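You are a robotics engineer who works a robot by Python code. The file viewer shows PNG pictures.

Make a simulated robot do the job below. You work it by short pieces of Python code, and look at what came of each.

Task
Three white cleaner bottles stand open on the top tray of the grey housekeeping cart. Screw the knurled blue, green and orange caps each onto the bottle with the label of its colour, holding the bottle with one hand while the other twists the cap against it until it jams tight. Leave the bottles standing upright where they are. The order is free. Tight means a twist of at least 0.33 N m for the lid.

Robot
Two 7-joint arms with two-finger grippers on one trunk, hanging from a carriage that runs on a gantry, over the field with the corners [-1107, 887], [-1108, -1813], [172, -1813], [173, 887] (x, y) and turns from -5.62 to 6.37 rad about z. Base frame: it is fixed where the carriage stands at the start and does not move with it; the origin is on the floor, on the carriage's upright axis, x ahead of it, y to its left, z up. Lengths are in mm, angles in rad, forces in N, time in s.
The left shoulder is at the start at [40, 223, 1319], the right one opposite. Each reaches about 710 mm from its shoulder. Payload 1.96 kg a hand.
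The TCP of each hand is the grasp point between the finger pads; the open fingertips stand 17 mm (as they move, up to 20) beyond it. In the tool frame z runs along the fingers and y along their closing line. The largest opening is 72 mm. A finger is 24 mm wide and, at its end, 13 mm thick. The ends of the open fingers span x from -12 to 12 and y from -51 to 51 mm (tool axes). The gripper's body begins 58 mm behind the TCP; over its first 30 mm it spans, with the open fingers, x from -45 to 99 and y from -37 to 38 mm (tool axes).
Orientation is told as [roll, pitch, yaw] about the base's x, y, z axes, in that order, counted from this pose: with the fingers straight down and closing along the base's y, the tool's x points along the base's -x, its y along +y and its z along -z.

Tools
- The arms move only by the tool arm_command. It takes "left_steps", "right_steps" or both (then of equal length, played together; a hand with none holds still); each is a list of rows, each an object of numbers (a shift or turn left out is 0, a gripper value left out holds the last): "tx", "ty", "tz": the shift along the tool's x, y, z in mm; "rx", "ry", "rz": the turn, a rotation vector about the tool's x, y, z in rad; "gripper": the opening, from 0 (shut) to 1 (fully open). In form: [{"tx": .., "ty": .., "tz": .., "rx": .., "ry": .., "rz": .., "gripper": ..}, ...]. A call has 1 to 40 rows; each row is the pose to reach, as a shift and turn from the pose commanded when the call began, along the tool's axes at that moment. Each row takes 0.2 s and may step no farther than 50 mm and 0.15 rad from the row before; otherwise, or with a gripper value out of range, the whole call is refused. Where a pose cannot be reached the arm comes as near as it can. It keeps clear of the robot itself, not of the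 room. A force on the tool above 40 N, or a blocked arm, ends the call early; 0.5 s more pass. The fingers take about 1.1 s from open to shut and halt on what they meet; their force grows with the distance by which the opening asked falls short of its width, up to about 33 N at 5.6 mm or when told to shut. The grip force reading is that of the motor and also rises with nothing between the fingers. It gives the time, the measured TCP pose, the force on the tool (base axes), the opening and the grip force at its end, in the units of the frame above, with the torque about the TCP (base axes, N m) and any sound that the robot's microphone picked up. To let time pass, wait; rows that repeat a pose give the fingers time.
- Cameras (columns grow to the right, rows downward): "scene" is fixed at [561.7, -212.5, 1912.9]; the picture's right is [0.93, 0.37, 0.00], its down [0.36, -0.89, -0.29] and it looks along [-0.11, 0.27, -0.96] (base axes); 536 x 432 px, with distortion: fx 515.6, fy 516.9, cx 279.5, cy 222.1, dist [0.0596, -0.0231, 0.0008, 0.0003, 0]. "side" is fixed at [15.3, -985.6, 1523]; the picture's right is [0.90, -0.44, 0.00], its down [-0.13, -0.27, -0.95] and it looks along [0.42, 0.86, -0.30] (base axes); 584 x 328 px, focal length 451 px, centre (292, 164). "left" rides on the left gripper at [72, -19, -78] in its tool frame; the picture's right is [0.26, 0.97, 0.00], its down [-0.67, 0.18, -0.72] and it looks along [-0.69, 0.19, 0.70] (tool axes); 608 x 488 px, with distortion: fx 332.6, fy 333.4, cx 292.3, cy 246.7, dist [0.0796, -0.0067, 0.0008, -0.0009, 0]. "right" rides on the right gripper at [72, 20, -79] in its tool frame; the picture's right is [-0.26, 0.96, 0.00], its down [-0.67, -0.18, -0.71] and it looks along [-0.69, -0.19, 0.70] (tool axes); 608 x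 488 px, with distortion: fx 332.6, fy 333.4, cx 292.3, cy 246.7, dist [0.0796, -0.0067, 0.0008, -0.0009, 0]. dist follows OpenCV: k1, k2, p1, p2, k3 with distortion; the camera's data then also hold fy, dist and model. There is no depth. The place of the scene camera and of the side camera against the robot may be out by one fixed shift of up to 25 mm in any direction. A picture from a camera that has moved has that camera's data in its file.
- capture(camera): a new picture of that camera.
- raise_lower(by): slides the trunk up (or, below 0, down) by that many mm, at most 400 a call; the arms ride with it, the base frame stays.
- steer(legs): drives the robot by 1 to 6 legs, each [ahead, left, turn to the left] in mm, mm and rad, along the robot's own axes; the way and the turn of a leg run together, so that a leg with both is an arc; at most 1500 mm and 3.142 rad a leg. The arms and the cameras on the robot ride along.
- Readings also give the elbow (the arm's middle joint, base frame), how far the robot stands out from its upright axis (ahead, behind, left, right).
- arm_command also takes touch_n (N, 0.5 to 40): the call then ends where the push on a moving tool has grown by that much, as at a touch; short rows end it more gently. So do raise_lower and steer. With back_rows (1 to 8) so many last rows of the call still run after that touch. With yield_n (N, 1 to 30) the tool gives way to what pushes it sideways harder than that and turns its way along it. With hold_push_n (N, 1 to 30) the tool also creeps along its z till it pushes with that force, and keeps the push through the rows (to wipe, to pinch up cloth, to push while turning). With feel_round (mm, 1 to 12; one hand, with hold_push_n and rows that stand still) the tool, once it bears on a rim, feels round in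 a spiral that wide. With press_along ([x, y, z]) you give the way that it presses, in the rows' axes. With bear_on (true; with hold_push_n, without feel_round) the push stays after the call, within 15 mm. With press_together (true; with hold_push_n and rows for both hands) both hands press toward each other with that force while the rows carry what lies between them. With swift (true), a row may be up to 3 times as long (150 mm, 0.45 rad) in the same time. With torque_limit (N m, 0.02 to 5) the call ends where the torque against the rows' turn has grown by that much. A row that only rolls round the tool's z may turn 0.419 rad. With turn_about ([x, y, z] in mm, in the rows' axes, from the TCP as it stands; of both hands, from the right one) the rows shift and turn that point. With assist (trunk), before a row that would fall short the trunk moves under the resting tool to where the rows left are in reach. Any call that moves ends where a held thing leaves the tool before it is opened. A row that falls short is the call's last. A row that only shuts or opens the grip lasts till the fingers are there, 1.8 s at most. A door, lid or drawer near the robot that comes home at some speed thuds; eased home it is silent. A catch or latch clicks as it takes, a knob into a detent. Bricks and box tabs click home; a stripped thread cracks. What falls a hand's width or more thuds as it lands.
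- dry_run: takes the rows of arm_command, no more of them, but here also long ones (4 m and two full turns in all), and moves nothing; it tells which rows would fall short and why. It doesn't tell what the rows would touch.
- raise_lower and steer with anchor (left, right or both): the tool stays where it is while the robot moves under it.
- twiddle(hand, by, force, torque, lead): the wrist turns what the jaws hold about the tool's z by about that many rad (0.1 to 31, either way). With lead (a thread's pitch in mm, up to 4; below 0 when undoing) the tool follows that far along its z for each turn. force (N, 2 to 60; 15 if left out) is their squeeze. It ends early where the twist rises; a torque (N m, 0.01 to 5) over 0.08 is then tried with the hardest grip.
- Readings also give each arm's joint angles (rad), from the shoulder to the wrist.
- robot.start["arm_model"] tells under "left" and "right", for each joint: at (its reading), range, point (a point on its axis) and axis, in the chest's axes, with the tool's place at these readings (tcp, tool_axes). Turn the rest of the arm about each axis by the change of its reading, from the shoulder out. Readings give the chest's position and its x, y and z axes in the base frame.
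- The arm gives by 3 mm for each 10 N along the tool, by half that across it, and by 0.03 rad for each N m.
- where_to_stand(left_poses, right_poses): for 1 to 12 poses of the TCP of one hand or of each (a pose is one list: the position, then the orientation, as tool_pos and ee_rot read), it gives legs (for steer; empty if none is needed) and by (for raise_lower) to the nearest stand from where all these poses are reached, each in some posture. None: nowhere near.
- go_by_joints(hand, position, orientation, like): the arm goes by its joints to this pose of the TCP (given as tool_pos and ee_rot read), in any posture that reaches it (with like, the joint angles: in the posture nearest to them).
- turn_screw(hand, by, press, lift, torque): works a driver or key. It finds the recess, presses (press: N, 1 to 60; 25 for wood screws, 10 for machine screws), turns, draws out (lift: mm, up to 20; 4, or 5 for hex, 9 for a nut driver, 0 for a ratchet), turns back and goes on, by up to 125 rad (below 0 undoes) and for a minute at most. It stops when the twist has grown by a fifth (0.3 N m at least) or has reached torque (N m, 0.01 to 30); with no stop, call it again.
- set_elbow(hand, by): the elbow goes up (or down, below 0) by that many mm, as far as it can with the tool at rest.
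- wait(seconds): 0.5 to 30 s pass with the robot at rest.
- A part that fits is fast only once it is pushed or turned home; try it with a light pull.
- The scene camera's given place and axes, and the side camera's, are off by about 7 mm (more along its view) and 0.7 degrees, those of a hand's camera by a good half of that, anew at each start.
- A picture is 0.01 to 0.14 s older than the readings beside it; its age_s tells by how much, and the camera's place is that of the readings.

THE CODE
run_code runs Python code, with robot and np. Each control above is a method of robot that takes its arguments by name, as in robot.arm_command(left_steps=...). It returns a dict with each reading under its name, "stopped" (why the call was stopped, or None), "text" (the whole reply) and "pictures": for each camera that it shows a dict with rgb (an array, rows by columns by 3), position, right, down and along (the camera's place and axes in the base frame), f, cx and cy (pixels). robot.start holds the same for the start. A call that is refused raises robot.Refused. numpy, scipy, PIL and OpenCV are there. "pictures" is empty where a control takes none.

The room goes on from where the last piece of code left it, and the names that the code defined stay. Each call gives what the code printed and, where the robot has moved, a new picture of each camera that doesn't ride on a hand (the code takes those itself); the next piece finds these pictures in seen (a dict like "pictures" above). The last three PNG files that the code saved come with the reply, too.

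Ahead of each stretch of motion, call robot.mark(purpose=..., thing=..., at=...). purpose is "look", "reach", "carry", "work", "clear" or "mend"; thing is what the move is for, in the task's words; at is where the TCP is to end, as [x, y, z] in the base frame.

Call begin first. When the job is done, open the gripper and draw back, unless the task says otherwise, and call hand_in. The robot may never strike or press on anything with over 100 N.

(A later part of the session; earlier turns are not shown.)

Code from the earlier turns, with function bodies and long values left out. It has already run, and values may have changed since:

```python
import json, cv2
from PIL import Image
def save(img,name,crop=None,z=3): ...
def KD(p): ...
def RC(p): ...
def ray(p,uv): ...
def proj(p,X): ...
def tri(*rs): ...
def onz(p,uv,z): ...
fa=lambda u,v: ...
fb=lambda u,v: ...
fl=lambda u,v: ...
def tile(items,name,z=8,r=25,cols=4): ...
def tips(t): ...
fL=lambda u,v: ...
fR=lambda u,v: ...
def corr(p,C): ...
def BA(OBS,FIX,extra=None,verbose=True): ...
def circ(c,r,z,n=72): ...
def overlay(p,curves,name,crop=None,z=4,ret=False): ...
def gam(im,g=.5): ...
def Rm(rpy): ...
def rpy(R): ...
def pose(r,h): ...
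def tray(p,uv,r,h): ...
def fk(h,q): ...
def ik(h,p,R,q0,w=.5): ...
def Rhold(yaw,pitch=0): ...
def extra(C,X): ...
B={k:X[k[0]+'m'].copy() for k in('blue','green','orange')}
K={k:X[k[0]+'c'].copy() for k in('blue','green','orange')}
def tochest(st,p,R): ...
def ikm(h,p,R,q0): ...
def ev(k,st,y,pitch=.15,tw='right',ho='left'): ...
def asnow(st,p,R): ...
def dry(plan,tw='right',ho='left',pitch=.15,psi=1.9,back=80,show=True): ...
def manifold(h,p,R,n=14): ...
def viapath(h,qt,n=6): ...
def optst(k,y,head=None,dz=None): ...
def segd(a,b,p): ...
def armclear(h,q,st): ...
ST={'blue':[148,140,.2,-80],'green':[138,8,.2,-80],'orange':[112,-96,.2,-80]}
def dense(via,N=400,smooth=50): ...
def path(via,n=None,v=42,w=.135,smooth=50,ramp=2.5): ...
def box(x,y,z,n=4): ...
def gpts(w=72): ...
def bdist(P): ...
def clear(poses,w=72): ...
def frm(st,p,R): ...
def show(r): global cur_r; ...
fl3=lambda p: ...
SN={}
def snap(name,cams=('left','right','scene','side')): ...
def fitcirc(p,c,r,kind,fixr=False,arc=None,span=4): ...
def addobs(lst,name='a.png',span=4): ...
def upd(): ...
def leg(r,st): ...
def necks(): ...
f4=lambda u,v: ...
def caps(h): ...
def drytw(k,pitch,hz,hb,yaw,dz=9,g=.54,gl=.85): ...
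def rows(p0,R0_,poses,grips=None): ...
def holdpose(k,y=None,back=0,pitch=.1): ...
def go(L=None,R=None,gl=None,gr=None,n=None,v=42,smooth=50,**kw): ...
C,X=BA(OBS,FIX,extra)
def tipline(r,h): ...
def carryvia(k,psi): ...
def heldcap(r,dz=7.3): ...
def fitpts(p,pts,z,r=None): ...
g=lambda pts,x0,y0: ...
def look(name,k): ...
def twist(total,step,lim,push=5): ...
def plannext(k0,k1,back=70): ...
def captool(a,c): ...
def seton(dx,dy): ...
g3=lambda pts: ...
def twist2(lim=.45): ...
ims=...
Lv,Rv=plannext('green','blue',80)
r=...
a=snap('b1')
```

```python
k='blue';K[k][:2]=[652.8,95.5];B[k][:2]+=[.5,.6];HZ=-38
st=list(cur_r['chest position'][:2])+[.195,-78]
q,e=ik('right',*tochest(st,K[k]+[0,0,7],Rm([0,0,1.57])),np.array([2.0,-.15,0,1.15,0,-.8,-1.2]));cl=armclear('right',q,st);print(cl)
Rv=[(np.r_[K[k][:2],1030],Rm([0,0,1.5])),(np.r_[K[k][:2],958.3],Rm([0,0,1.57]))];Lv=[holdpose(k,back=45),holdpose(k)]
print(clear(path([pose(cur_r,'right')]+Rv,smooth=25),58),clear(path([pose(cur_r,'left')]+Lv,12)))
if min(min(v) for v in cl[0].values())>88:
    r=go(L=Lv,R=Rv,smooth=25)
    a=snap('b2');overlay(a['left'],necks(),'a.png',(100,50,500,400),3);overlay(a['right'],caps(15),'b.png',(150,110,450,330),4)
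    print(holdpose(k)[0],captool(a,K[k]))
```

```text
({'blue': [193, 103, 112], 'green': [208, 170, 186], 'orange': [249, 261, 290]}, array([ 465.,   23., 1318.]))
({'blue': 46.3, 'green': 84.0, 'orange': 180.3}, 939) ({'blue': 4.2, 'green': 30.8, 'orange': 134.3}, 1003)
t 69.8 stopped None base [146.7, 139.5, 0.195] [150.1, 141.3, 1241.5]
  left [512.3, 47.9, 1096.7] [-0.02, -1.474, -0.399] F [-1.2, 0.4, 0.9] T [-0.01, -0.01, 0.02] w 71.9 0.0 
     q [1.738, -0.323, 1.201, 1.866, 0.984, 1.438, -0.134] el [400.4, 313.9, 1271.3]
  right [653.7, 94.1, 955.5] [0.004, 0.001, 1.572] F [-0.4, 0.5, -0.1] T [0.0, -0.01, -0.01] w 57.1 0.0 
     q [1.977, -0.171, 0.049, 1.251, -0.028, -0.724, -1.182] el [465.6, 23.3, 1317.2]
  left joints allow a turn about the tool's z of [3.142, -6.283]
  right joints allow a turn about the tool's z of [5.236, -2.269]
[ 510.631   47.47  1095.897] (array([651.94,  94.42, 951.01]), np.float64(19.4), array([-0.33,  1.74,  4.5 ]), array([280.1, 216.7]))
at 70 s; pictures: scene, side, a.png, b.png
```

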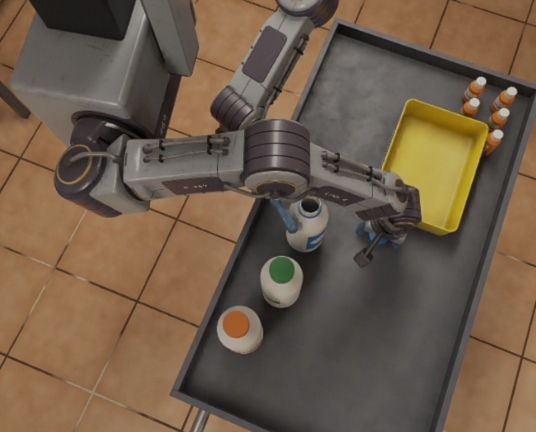

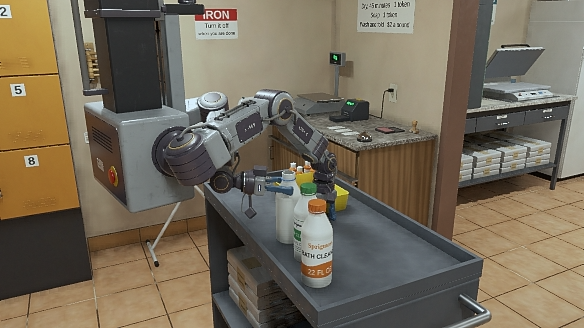

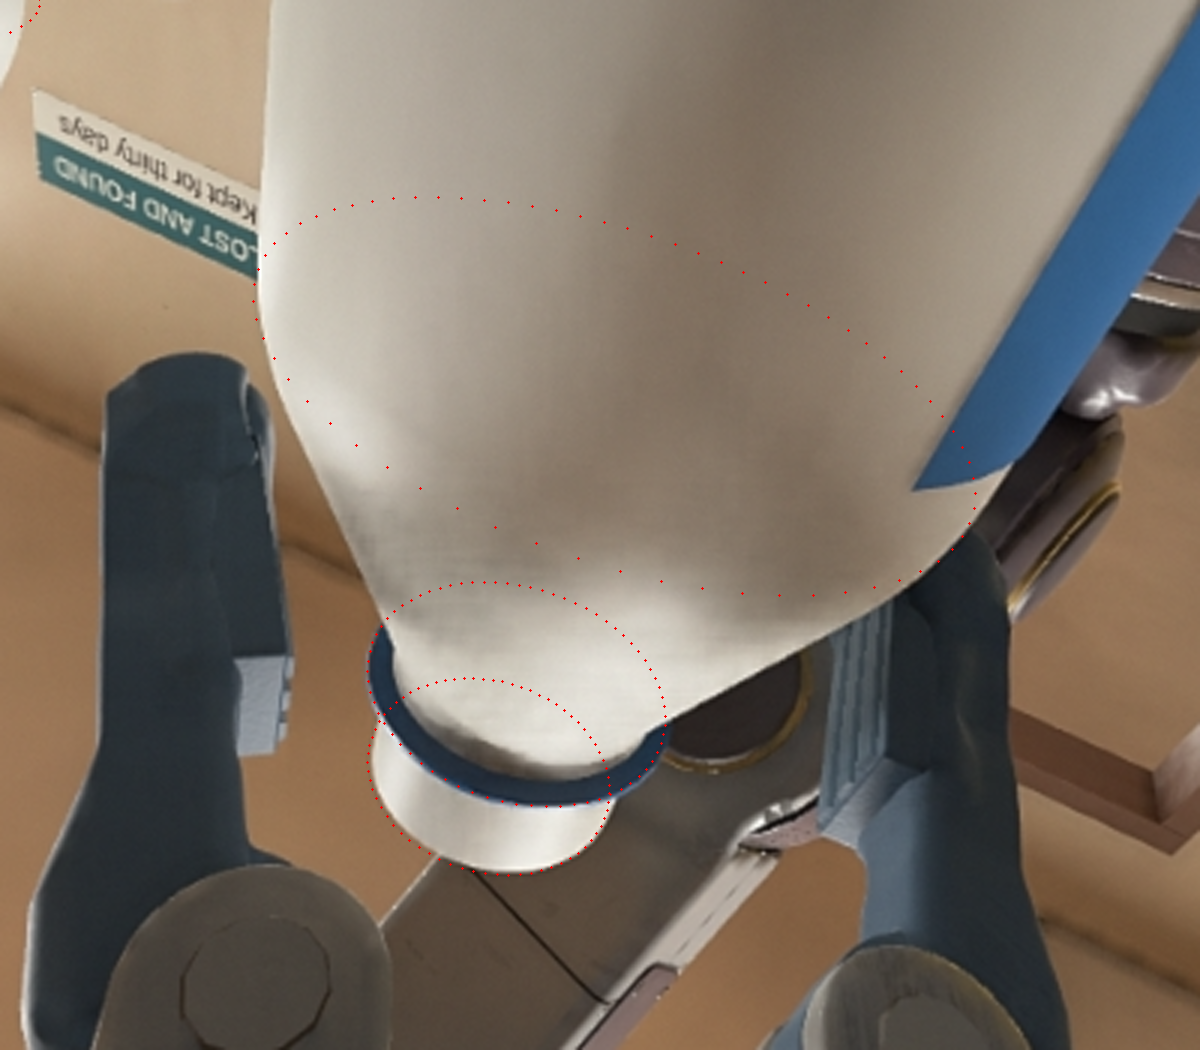

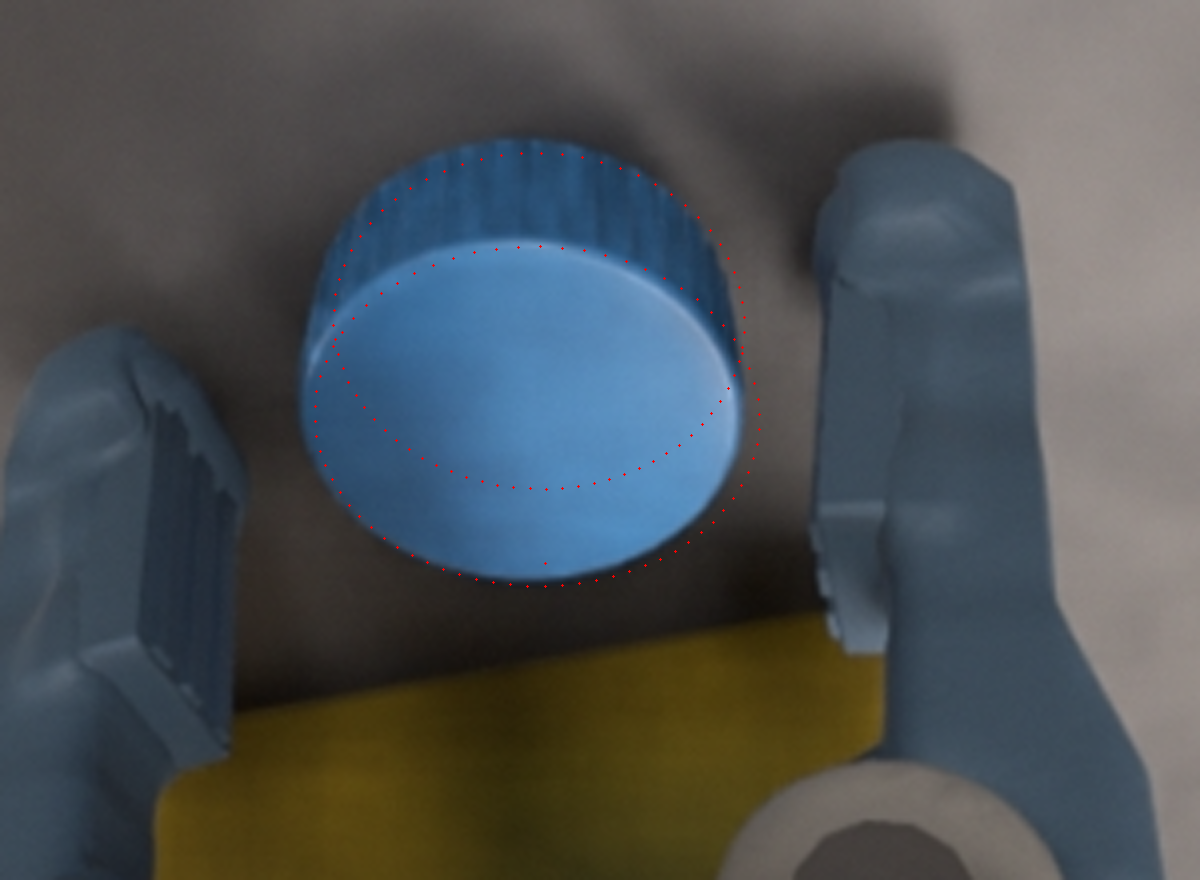

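```python
r=robot.arm_command(left_steps=[{'ty':-2.2,'gripper':.92},{'ty':-2.2,'gripper':0}],right_steps=[{'tx':-.4,'ty':1.4,'tz':-1.5,'gripper':.8},{'tx':-.4,'ty':1.4,'tz':-1.5,'gripper':0}]);show(r)
a=snap('b3');ct_=captool(a,K['blue']);print(ct_)
if 37<r['right_gripper_width']<42 and 43<r['left_gripper_width']<57:
    via=carryvia('blue',2.8);via[-1]=(B['blue']+[.5,0,30],via[-1][1]);T=path([pose(cur_r,'right')]+via,smooth=70);print(len(T),clear(T,40))
    robot.mark(purpose='carry',thing='blue cap',at=fl3(B['blue']+[0,0,12]))
    r=go(R=via,smooth=70)
    a=snap('b4')
    overlay(a['left'],necks()+heldcap(r,6),'a.png',(150,200,400,420),4);overlay(a['right'],necks()+heldcap(r,6),'b.png',(150,80,450,300),4)
```

```text
t 71.1 stopped None base [146.7, 139.5, 0.195] [150.2, 141.4, 1241.5]
  left [511.1, 47.1, 1097.0] [-0.01, -1.474, -0.405] F [-1.0, 1.0, 2.5] T [-0.01, 0.0, 0.05] w 51.2 29.2 
     q [1.721, -0.323, 1.215, 1.862, 0.997, 1.447, -0.147] el [399.9, 308.2, 1268.3]
  right [652.8, 97.1, 958.2] [0.002, 0.001, 1.572] F [-0.2, 0.1, 0.2] T [0.01, 0.01, -0.02] w 38.8 33.1 
     q [1.986, -0.175, 0.052, 1.262, -0.026, -0.719, -1.176] el [466.2, 24.9, 1316.6]
  left joints allow a turn about the tool's z of [3.142, -6.283]
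  right joints allow a turn about the tool's z of [5.236, -2.269]
(array([651.34,  94.51, 951.01]), np.float64(19.3), array([2.58, 1.45, 7.19]), array([276.4, 212. ]))
13 ({'blue': 9.0, 'green': 61.8, 'orange': 169.1}, 947)
t 75.1 stopped None base [146.7, 139.5, 0.195] [150.2, 141.4, 1241.3]
  left [511.2, 47.1, 1097.3] [-0.005, -1.471, -0.409] F [-0.8, 0.8, 3.4] T [0.07, -0.04, 0.04] w 51.2 28.0 
     q [1.724, -0.321, 1.215, 1.864, 0.997, 1.447, -0.147] el [399.9, 308.2, 1268.3]
  right [515.6, 44.1, 1165.0] [0.001, 0.001, 2.795] F [-0.9, -0.8, -0.2] T [-0.03, 0.0, -0.03] w 38.8 33.0 
     q [2.765, 0.346, 0.642, 2.044, 0.768, -0.819, -2.667] el [361.4, -116.9, 1462.7]
  right joints allow a turn about the tool's z of [5.76, -0.349]
at 75 s; pictures: scene, side, a.png, b.png
```

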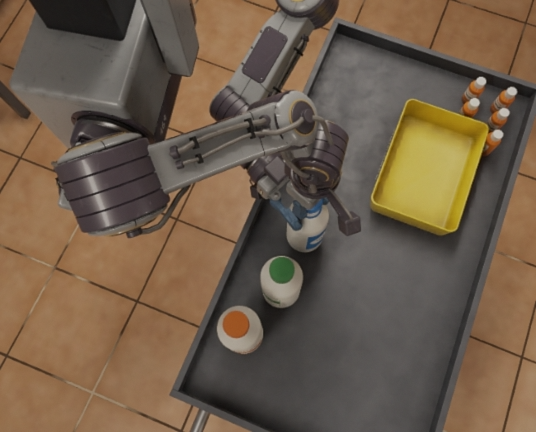

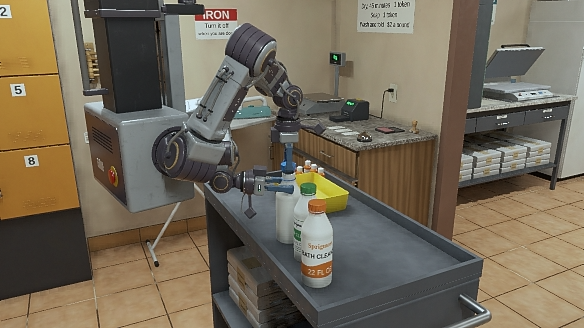

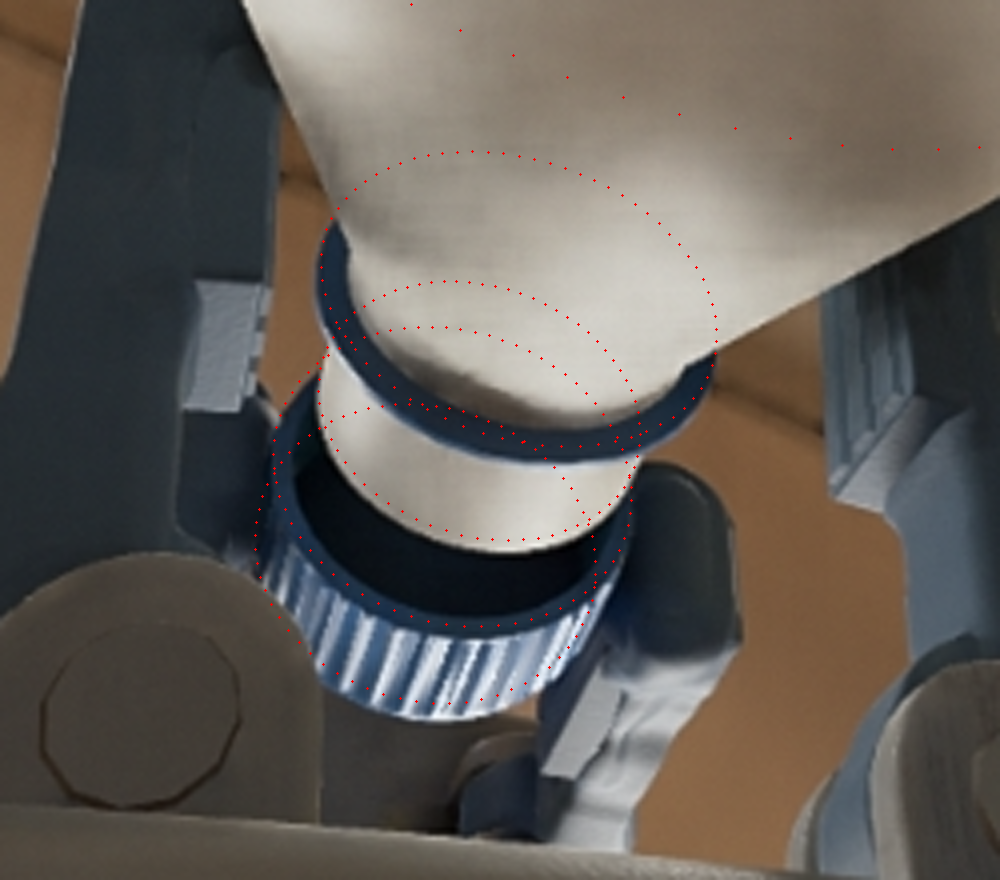

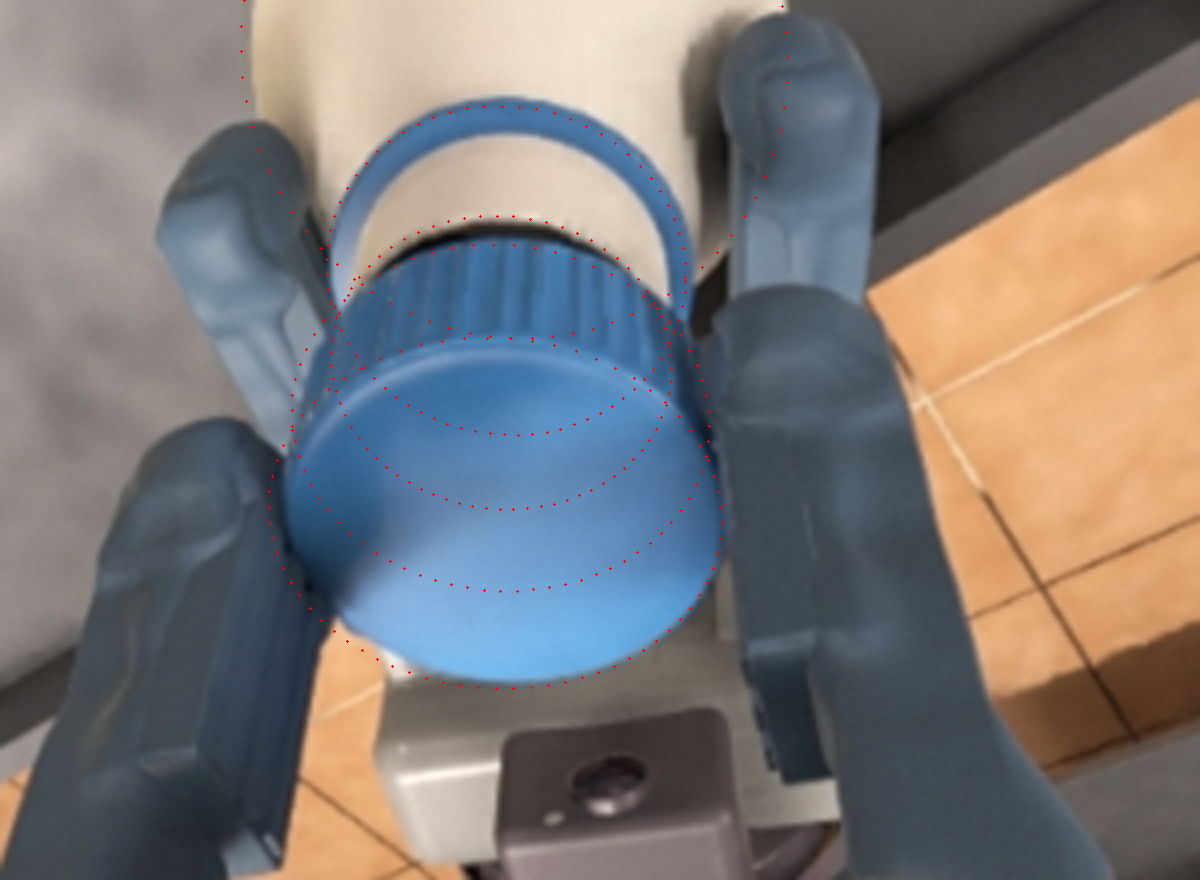

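```python
L5=a['left'];R5=a['right'];k='blue'
nk=g([(317,400),(331,458),(386,517),(445,545),(505,553),(565,542),(617,510),(641,465)],150,200)
co=g([(272,470),(285,530),(330,591),(400,629),(470,639),(540,627),(600,590),(629,540),(634,505),(288,408)],150,200)
ci=g([(296,475),(314,533),(370,589),(440,613),(508,612),(570,585),(604,545)],150,200)
print('neck',fitpts(L5,nk,1133.5,17.4))
for z in(1142.3,1143.3,1144.3):print('cap',z,fitpts(L5,co,z,20),fitpts(L5,ci,z,17.8),fitpts(L5,co,z))
rg=g([(330,265),(342,200),(392,134),(452,104),(508,96),(568,104),(628,138),(676,200),(693,268)],150,80)
ct=g([(284,505),(306,583),(396,660),(508,682),(616,659),(696,590),(722,510),(508,337),(398,361),(618,365)],150,80)
print('ring',fitpts(R5,rg,1116.5))
for z in(1157,1158,1159):print('captop',z,fitpts(R5,ct,z))
# reference: seated green cap in the same camera
k='green';G7=SN['g7']['right'];gr=lambda pts:[(160+(u-750)/3,60+v/3) for u,v in pts]
print('ref ring',fitpts(G7,gr([(963,300),(990,255),(1040,220),(1105,209),(1170,220),(1220,256),(1250,310)]),1116.5),'ref cap',fitpts(G7,g([(286,510),(308,590),(398,666),(510,688),(618,665),(698,596),(725,515),(510,345),(400,368),(620,373)],150,80),1138.6));k='blue'
u,v=proj(corr(a['side'],C),B[k])[0].astype(int);overlay(a['side'],necks()[6:8]+heldcap(r,6),'a.png',(u-25,v-25,u+25,v+25),16)
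```

```text
neck (array([514.58,  44.88,  17.4 ]), np.float64(0.2))
cap 1142.3 (array([513.28,  44.71,  20.  ]), np.float64(0.61)) (array([513.66,  44.56,  17.8 ]), np.float64(0.46)) (array([512.84,  44.86,  19.62]), np.float64(0.36))
cap 1143.3 (array([513.9 ,  44.63,  20.  ]), np.float64(0.41)) (array([514.29,  44.48,  17.8 ]), np.float64(0.37)) (array([513.65,  44.71,  19.79]), np.float64(0.36))
cap 1144.3 (array([514.51,  44.55,  20.  ]), np.float64(0.37)) (array([514.92,  44.39,  17.8 ]), np.float64(0.28)) (array([514.47,  44.57,  19.96]), np.float64(0.37))
ring (array([516.22,  43.24,  19.72]), np.float64(0.17))
captop 1157 (array([514.84,  44.07,  19.57]), np.float64(0.34))
captop 1158 (array([515.49,  43.54,  19.36]), np.float64(0.33))
captop 1159 (array([516.14,  43.01,  19.15]), np.float64(0.33))
ref ring (array([514.16, -73.29,  19.86]), np.float64(0.2)) ref cap (array([513.26, -72.  ,  19.91]), np.float64(0.39))
at 75 s; pictures: a.png
```

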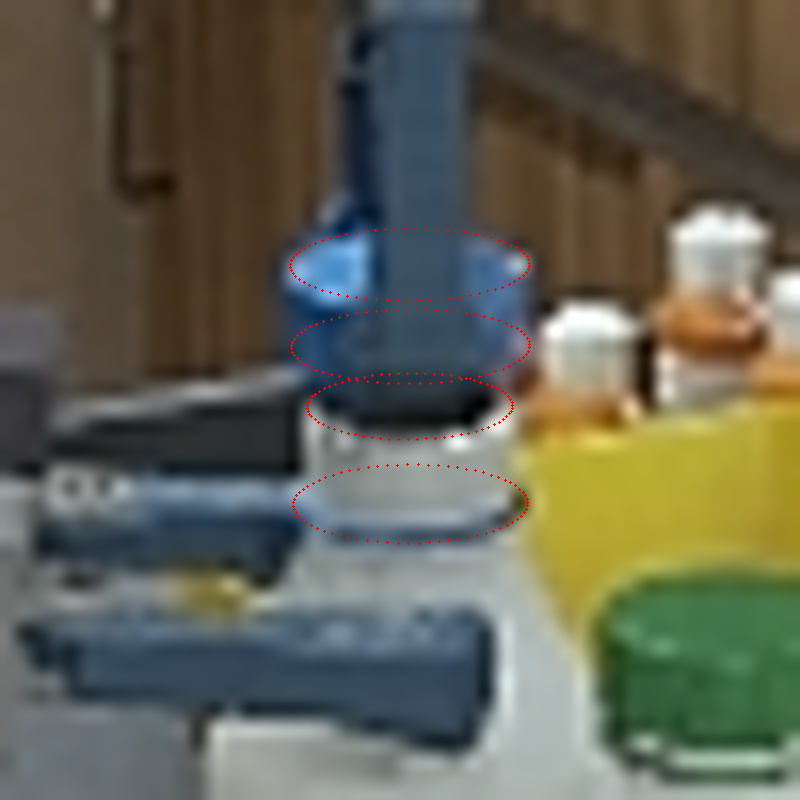

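```python
r=seton(.5,.6)
a=look('b5','blue')
```

```text
t 76.6 stopped stopped in row 5 (right hand): the force on the tool changed by as much as was asked; the commanded pose now lies on the row's line, as far along as the tool got base [146.7, 139.4, 0.195] [150.2, 141.3, 1241.2]
  left [510.8, 46.4, 1097.9] [-0.015, -1.475, -0.4] F [-0.8, 0.3, 1.9] T [-0.01, -0.01, 0.03] w 50.7 27.4 
     q [1.721, -0.319, 1.22, 1.866, 0.998, 1.447, -0.15] el [398.8, 309.1, 1266.2]
  right [516.6, 46.9, 1155.3] [0.001, 0.001, 2.795] F [-0.7, -0.7, 1.0] T [-0.04, 0.02, -0.02] w 38.8 32.5 
     q [2.742, 0.34, 0.641, 2.049, 0.754, -0.791, -2.653] el [361.0, -116.4, 1462.0]
  right joints allow a turn about the tool's z of [5.76, -0.349]
  stopped in row 5 (right hand) the force on the tool changed by as much as was asked; the commanded pose now lies on the row's line, as far along as the tool got
at 77 s; pictures: scene, side, a.png, b.png
```

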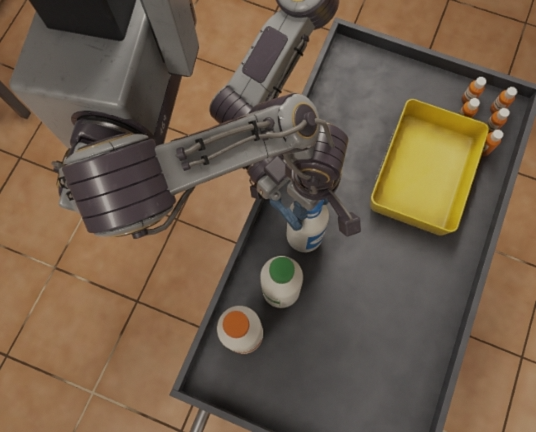

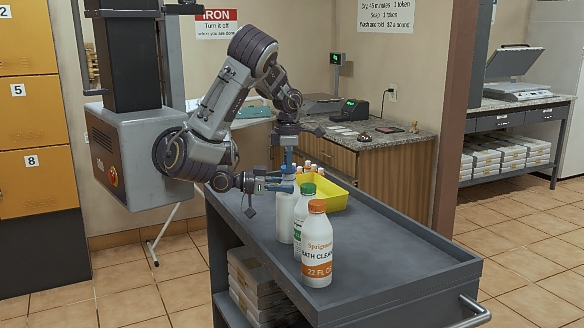

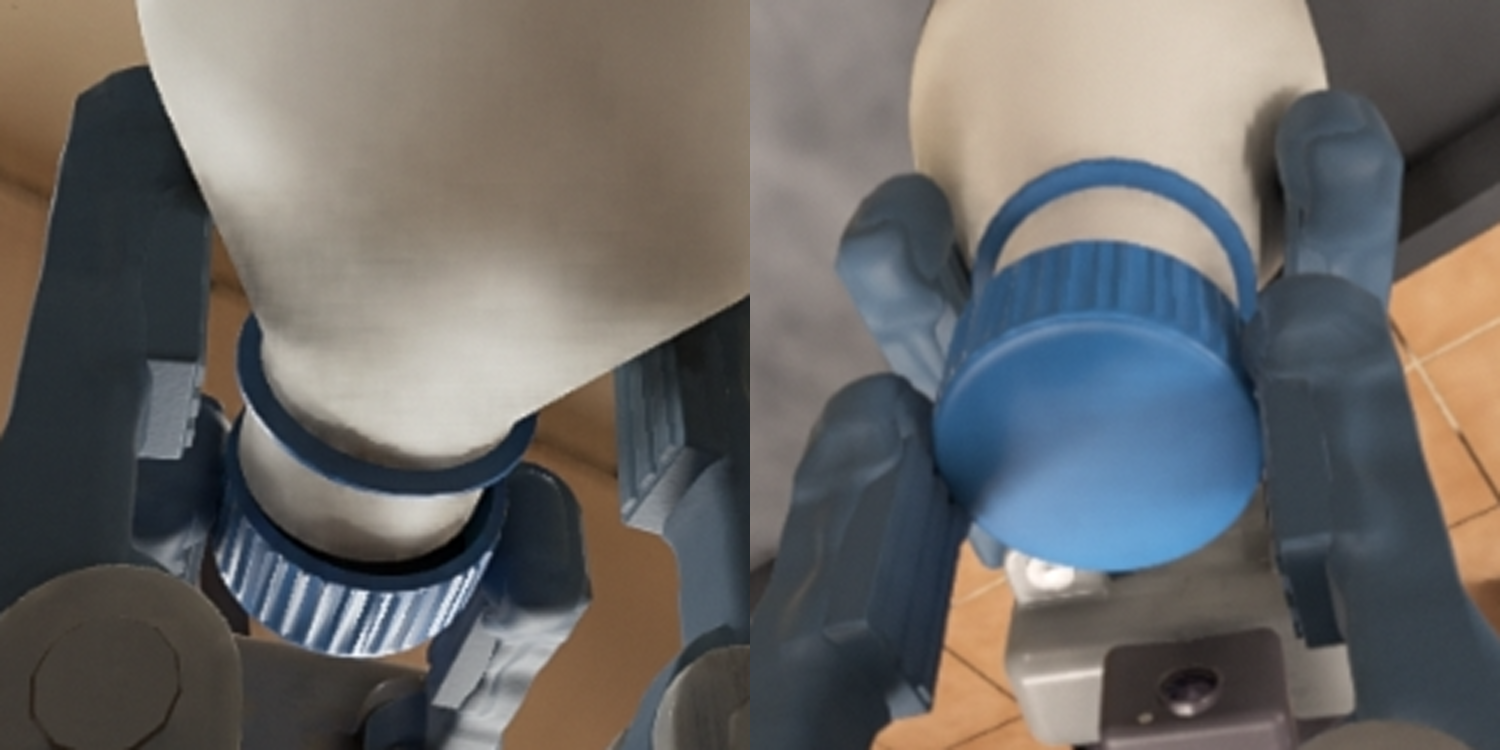

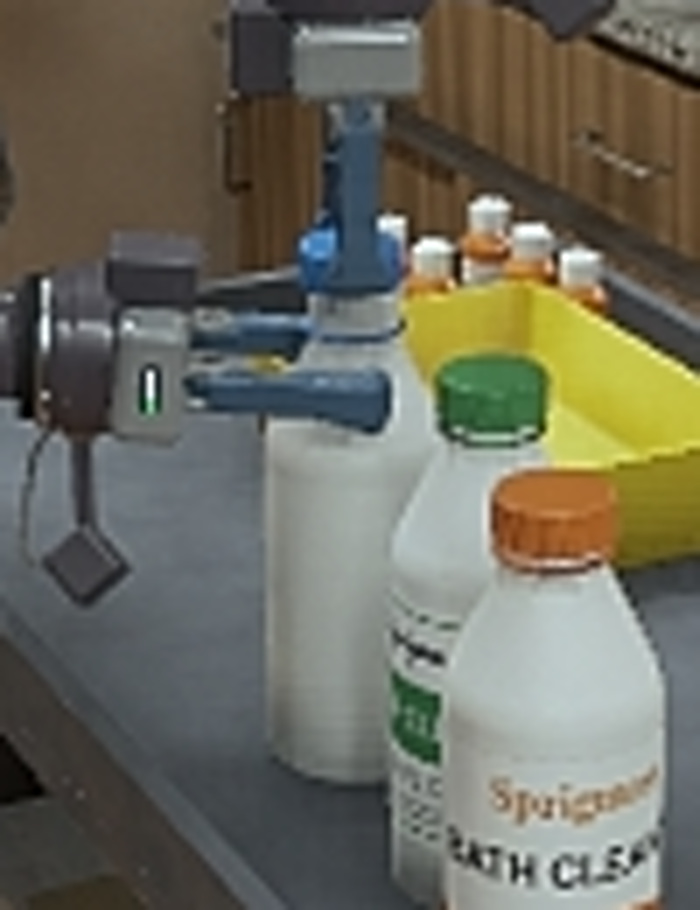

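```python
n_=fitpts(a['left'],g3([(238,450),(247,490),(287,535),(335,558),(380,564),(425,556),(462,530),(478,505)]),1133.5,17.4)
c_=fitpts(a['left'],g3([(285,538),(335,567),(390,575),(440,565),(475,540),(494,500)]),1133.7,17.8)
o_=fitpts(a['left'],g3([(224,460),(234,508),(280,560),(335,585),(390,592),(445,579),(487,548),(506,500)]),1133.7,20)
d=n_[0][:2]-(c_[0][:2]+o_[0][:2])/2;print(n_,c_,o_,d)
p,R=pose(cur_r,'right')
row=rows(p,R,[(p+[d[0],d[1],0],R)])[0]
r=robot.arm_command(right_steps=[row]*3,hold_push_n=6,feel_round=3);show(r)
a=look('b6','blue')
```

```text
(array([515.81,  44.96,  17.4 ]), np.float64(0.16)) (array([515.5 ,  46.61,  17.8 ]), np.float64(0.26)) (array([515.04,  46.22,  20.  ]), np.float64(0.3)) [ 0.54  -1.455]
t 84.2 stopped stopped in row 3 (right hand): it sank and bears again, or is held from two sides; the commanded pose is now the measured one base [146.7, 139.5, 0.195] [150.1, 141.4, 1241.1]
  left [512.4, 46.4, 1101.5] [0.0, -1.479, -0.418] F [-0.6, -0.5, 2.6] T [0.02, -0.03, -0.01] w 49.2 29.5 
     q [1.74, -0.328, 1.211, 1.857, 0.988, 1.436, -0.143] el [396.9, 309.8, 1267.2]
  right [519.1, 43.0, 1146.6] [-0.001, -0.014, 2.801] F [-0.3, 0.6, 1.2] T [0.02, 0.04, 0.01] w 38.8 32.3 
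     q [2.719, 0.346, 0.613, 2.047, 0.731, -0.773, -2.67] el [369.1, -116.4, 1462.0]
  left_mean force [-1.34, -0.03, 5.13]
  right_mean force [0.78, 0.1, 5.11]
  right joints allow a turn about the tool's z of [5.76, -0.349]
  the right tool went since the first touch [2.9, -1.2, 0.4]
  stopped in row 3 (right hand) it sank and bears again, or is held from two sides; the commanded pose is now the measured one
at 84 s; pictures: scene, side, a.png, b.png
```

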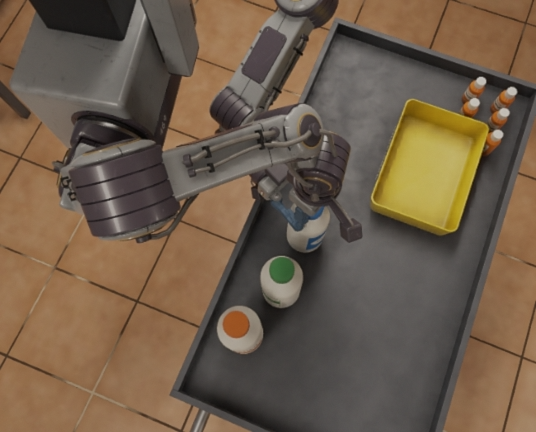

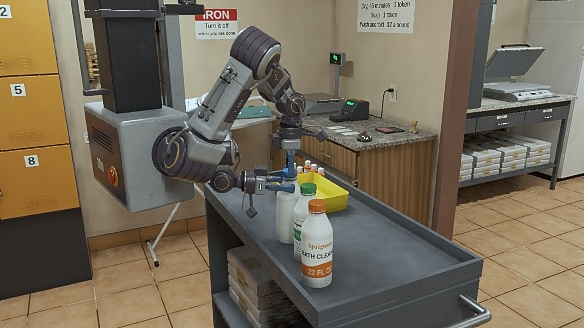

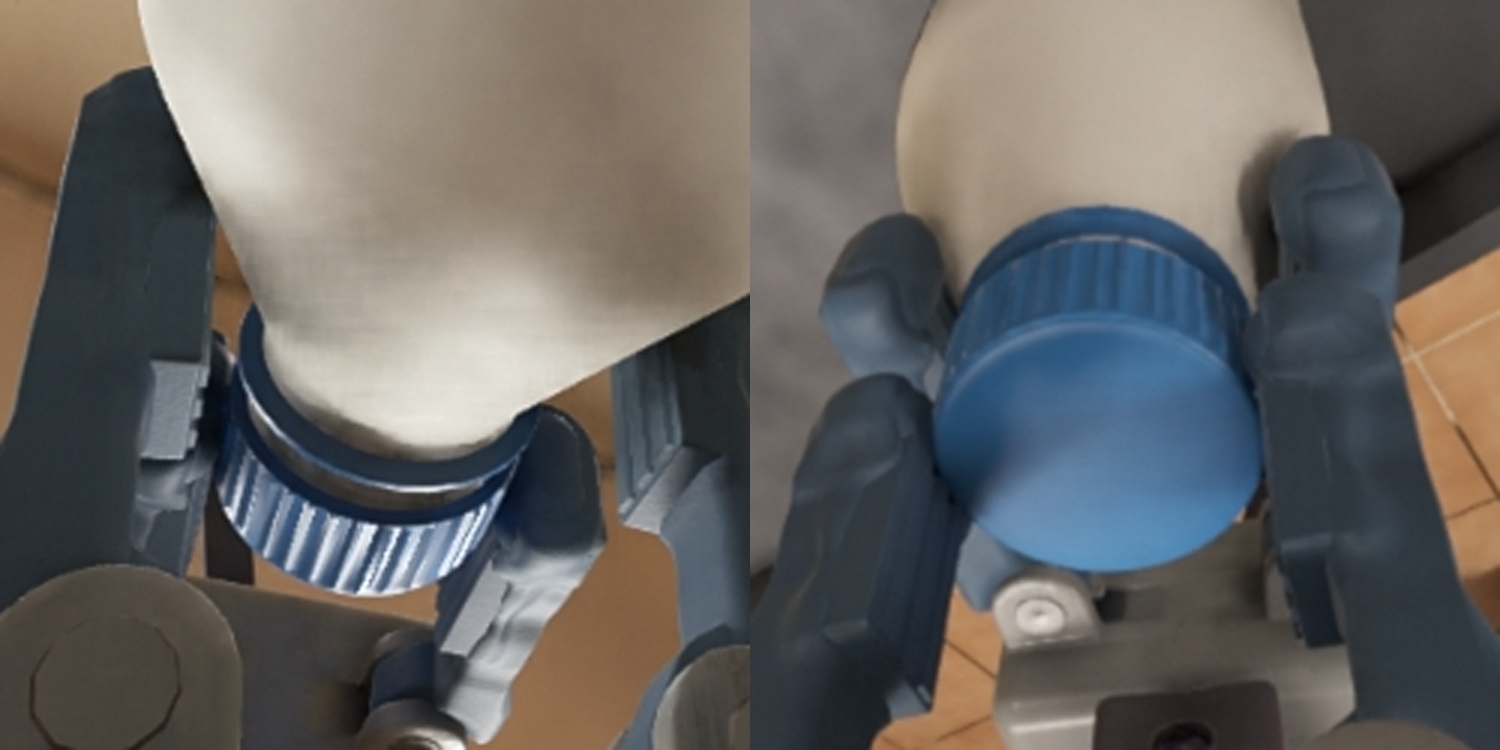

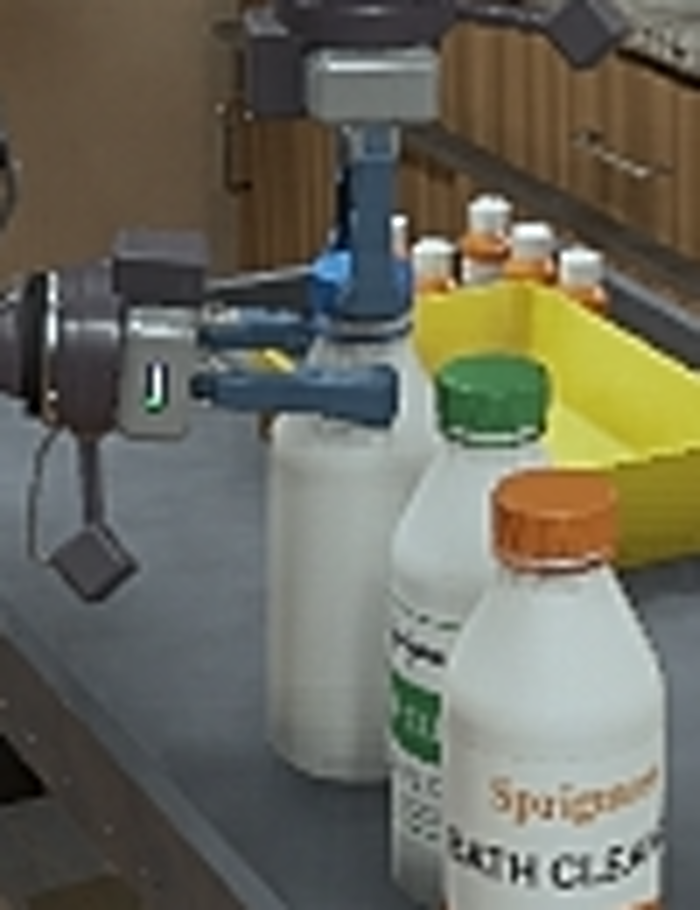

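```python
robot.mark(purpose='work',thing='blue cap',at=fl3(B['blue']+[0,0,8]))
p,R=pose(cur_r,'right');pl,Rl=pose(cur_r,'left')
r=robot.arm_command(right_steps=rows(p,R,[(p+[-2.4,1.2,-.8],Rm([0,0,2.801]))]),left_steps=rows(pl,Rl,[(pl+[-1.7,.6,-1.5],Rl)]));show(r)
if abs(r['right_tool_pos'][2]-1145.5)<2.5 and np.linalg.norm(r['right_ft_force'])<8:
    r=twist2(.5)
a=look('b7','blue')
```

```text
t 84.9 stopped None base [146.7, 139.5, 0.195] [150.3, 141.4, 1241.4]
  left [510.3, 46.9, 1099.4] [-0.002, -1.481, -0.414] F [-1.9, 1.5, 7.7] T [0.08, -0.09, -0.01] w 49.2 29.0 
     q [1.724, -0.321, 1.216, 1.864, 0.997, 1.454, -0.148] el [400.5, 310.4, 1265.8]
  right [516.8, 44.5, 1146.3] [0.001, 0.002, 2.799] F [0.9, 0.2, 1.7] T [-0.01, 0.0, -0.03] w 38.8 32.6 
     q [2.726, 0.342, 0.621, 2.065, 0.733, -0.757, -2.653] el [365.6, -115.6, 1462.0]
  left joints allow a turn about the tool's z of [3.142, -6.283]
  right joints allow a turn about the tool's z of [5.76, -0.349]
40 4.33 5.250000000000001
t 91.8 stopped stopped in row 25 (right hand): the torque grew by the amount asked; the commanded pose is now the measured one base [146.7, 139.5, 0.195] [150.2, 141.4, 1241.0]
  left [510.8, 47.0, 1099.7] [0.003, -1.482, -0.428] F [-0.1, -1.0, 2.9] T [0.0, -0.04, 0.11] w 48.8 28.0 
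     q [1.751, -0.326, 1.203, 1.869, 0.981, 1.438, -0.134] el [397.5, 307.2, 1272.2]
  right [517.6, 44.8, 1143.6] [-0.003, 0.002, -1.78] F [0.4, 0.7, 0.0] T [0.03, 0.03, -0.14] w 38.8 32.7 
     q [2.473, 0.527, 0.99, 2.019, 1.178, -0.653, 1.798] el [410.1, -147.4, 1418.3]
  right joints allow a turn about the tool's z of [1.222, -5.061]
  stopped in row 25 (right hand) the torque grew by the amount asked; the commanded pose is now the measured one
at 92 s; pictures: scene, side, a.png, b.png
```

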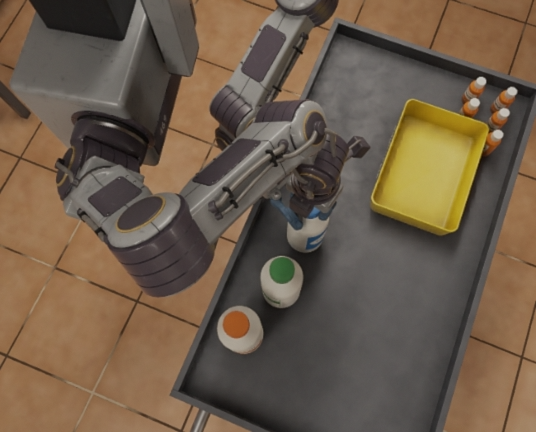

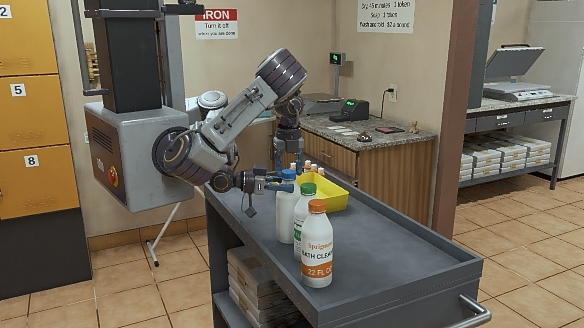

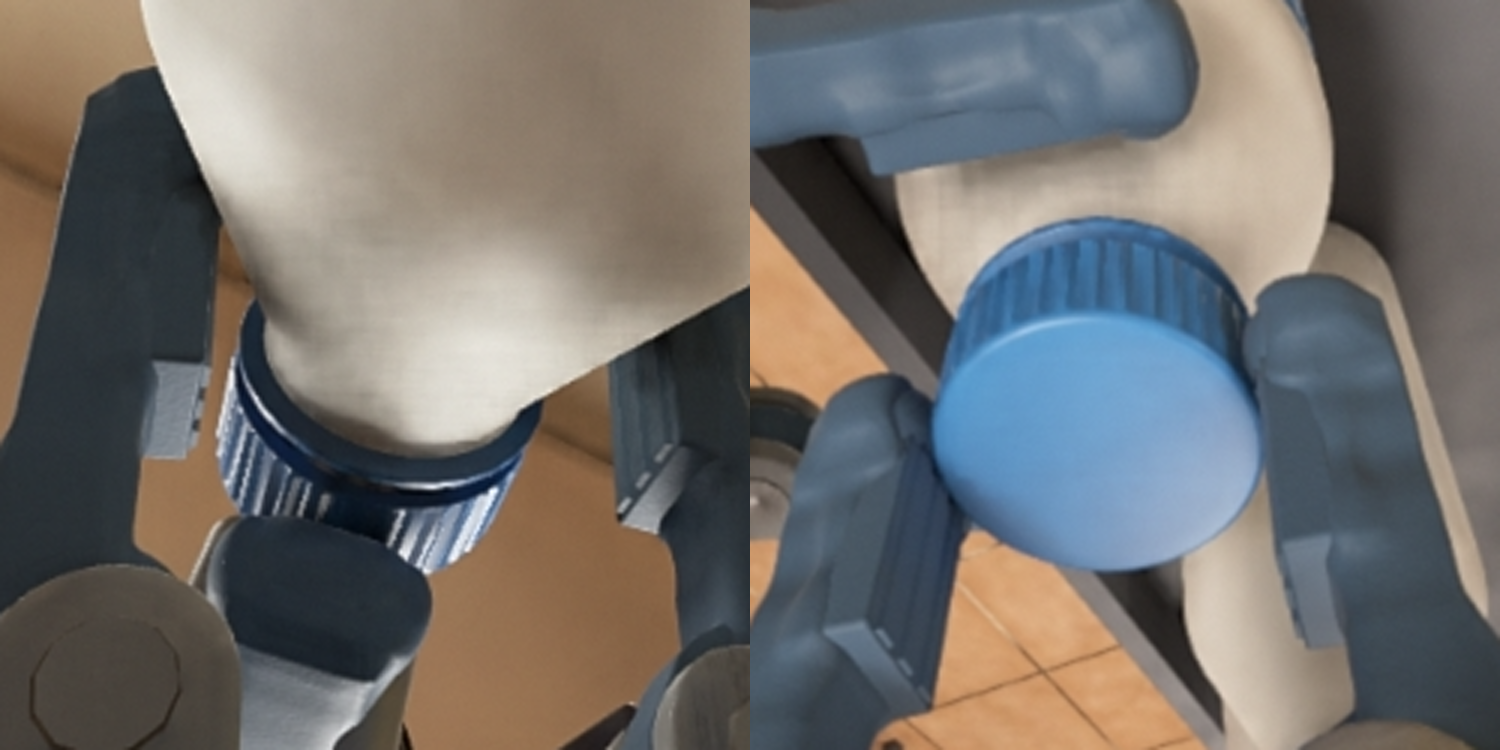

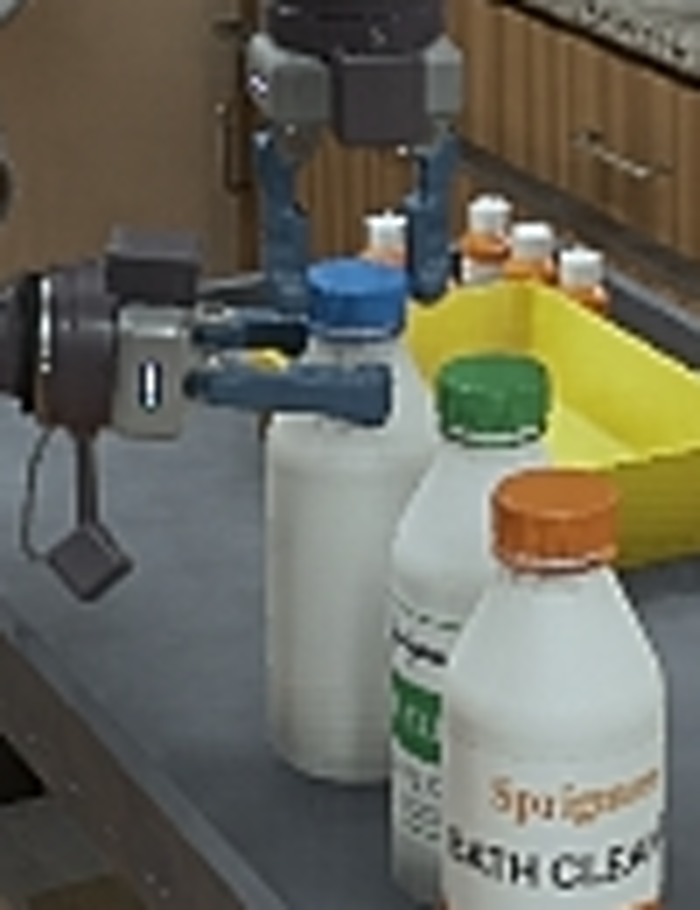

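```python
r=robot.arm_command(right_steps=[{'rz':x} for x in(.03,.06,.085,.11)]);show(r)
a=look('b8','blue')
pl,Rl=pose(cur_r,'left');pr,Rr=pose(cur_r,'right')
Lv=[(pl-60*Rl[:,2],Rl),(pl-100*Rl[:,2]+[0,0,5],Rl)];Rv=[(pr+[0,0,120],Rr)]
print(robot.dry_run(left_steps=rows(pl,Rl,path([(pl,Rl)]+Lv,7)),right_steps=rows(pr,Rr,path([(pr,Rr)]+Rv,7)))['text'],clear(Lv))
```

```text
t 93.2 stopped None base [146.7, 139.5, 0.195] [150.3, 141.3, 1241.3]
  left [511.1, 46.2, 1102.0] [-0.02, -1.487, -0.413] F [2.5, 1.5, 8.3] T [-0.05, -0.01, -0.33] w 45.9 27.2 
     q [1.77, -0.328, 1.196, 1.878, 0.972, 1.433, -0.124] el [397.2, 308.7, 1277.0]
  right [516.8, 46.5, 1144.0] [-0.004, 0.0, -1.868] F [-3.4, -1.6, 0.0] T [0.02, 0.02, 0.34] w 38.8 33.2 
     q [2.47, 0.529, 0.998, 2.023, 1.183, -0.653, 1.89] el [413.6, -147.3, 1416.6]
  right joints allow a turn about the tool's z of [1.047, -5.061]
every row is in reach ({'blue': 31.6, 'green': 75.4, 'orange': 160.3}, 1013)
at 93 s; pictures: scene, side, a.png, b.png
```

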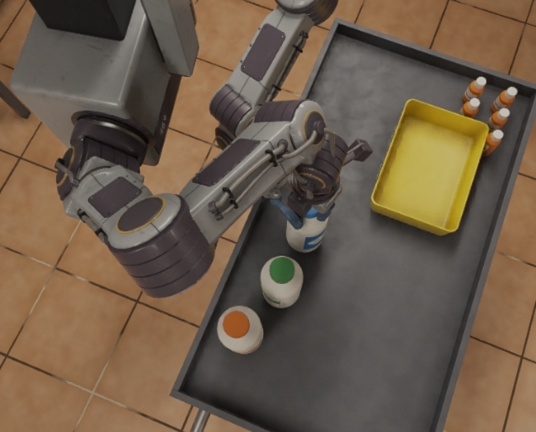

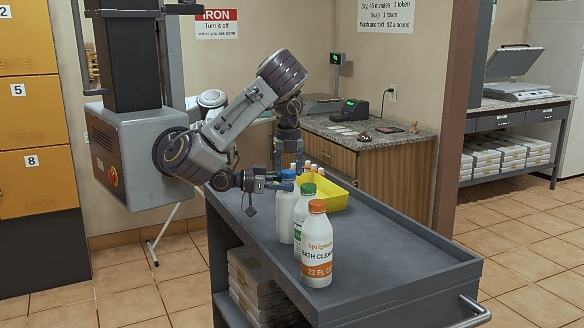

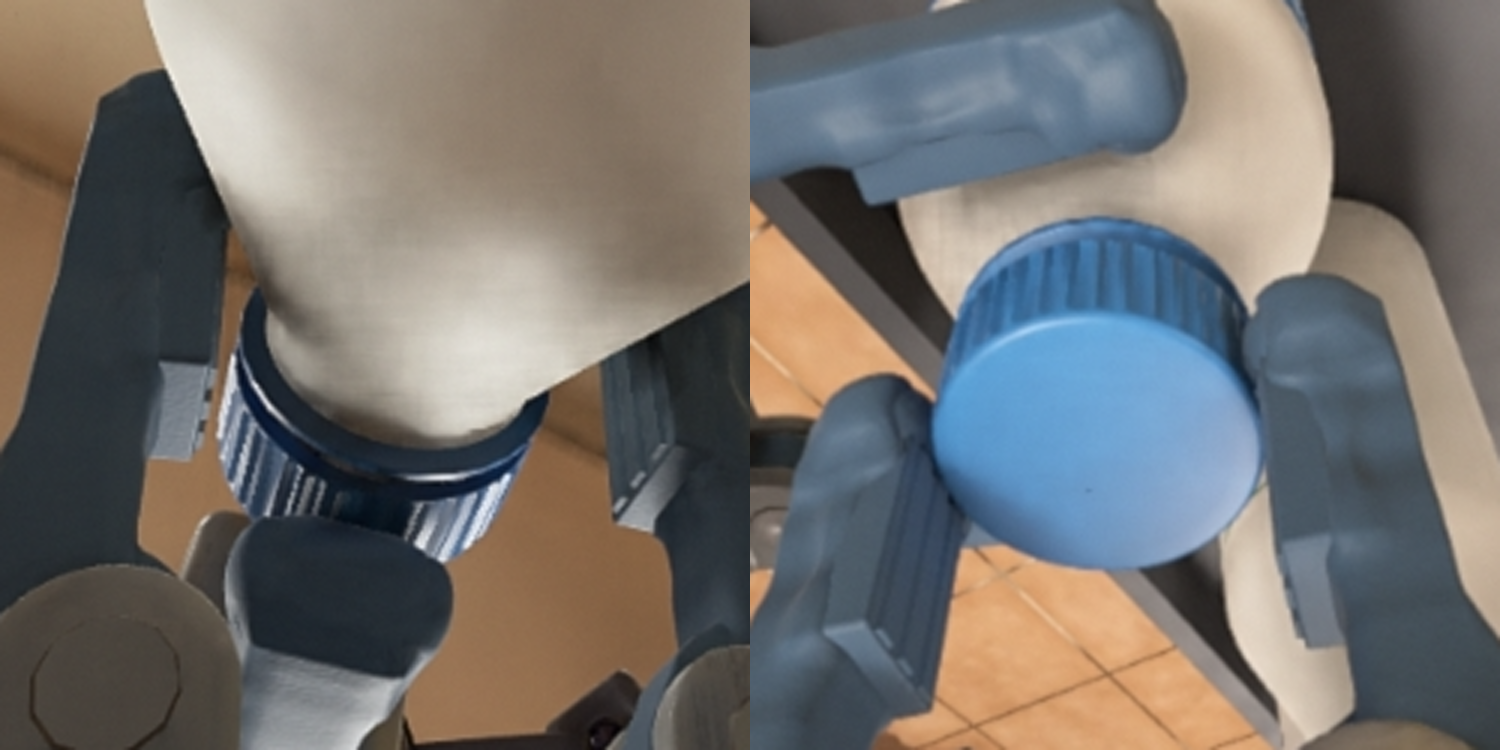

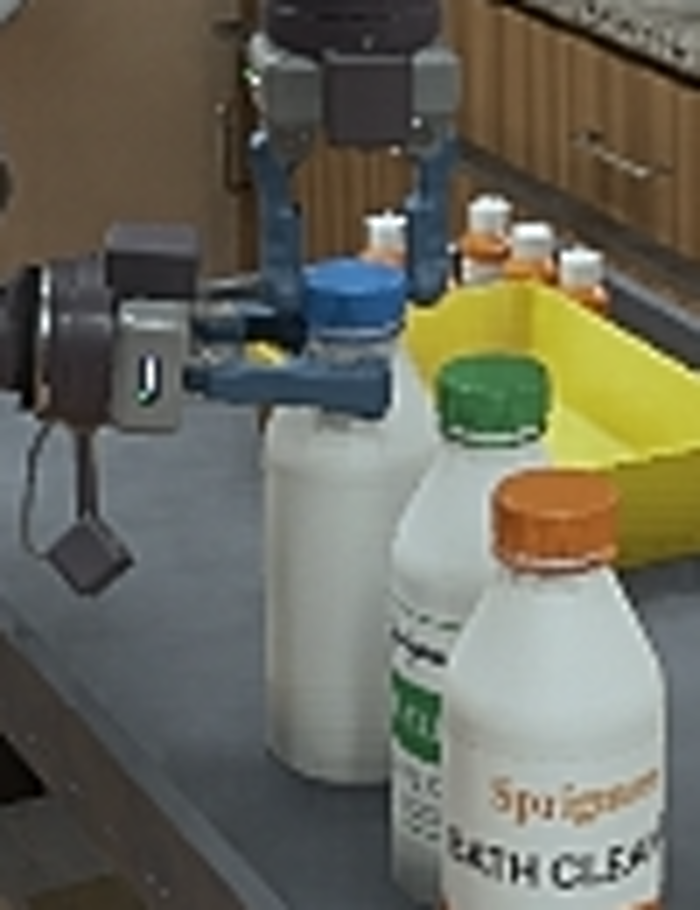

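```python
r=robot.arm_command(right_steps=[{'rz':x} for x in(.02,.04,.06)]);show(r)
a=look('b9','blue')
ims=[np.hstack([cv2.resize(SN[n][c]['rgb'][y0:y0+110,x0:x0+130],None,fx=3,fy=3,interpolation=cv2.INTER_CUBIC) for n in('b6','b7','b8','b9')]) for c,x0,y0 in(('right',210,115),('left',380,130),('left',210,250))]
Image.fromarray(np.vstack(ims)).save('c.png')
```

```text
t 94.4 stopped None base [146.7, 139.4, 0.195] [150.6, 141.1, 1241.3]
  left [512.3, 47.8, 1103.2] [-0.01, -1.486, -0.424] F [3.7, -2.5, 10.2] T [-0.14, -0.03, -0.42] w 45.2 31.2 
     q [1.777, -0.33, 1.192, 1.88, 0.969, 1.429, -0.12] el [399.3, 305.5, 1277.3]
  right [516.7, 46.7, 1144.0] [-0.002, 0.001, -1.923] F [-2.3, 0.3, -0.6] T [0.01, -0.02, 0.52] w 38.8 33.4 
     q [2.466, 0.532, 1.004, 2.026, 1.187, -0.649, 1.948] el [412.8, -146.9, 1416.1]
  right joints allow a turn about the tool's z of [1.047, -5.236]
at 94 s; pictures: scene, side, a.png, b.png, c.png
```

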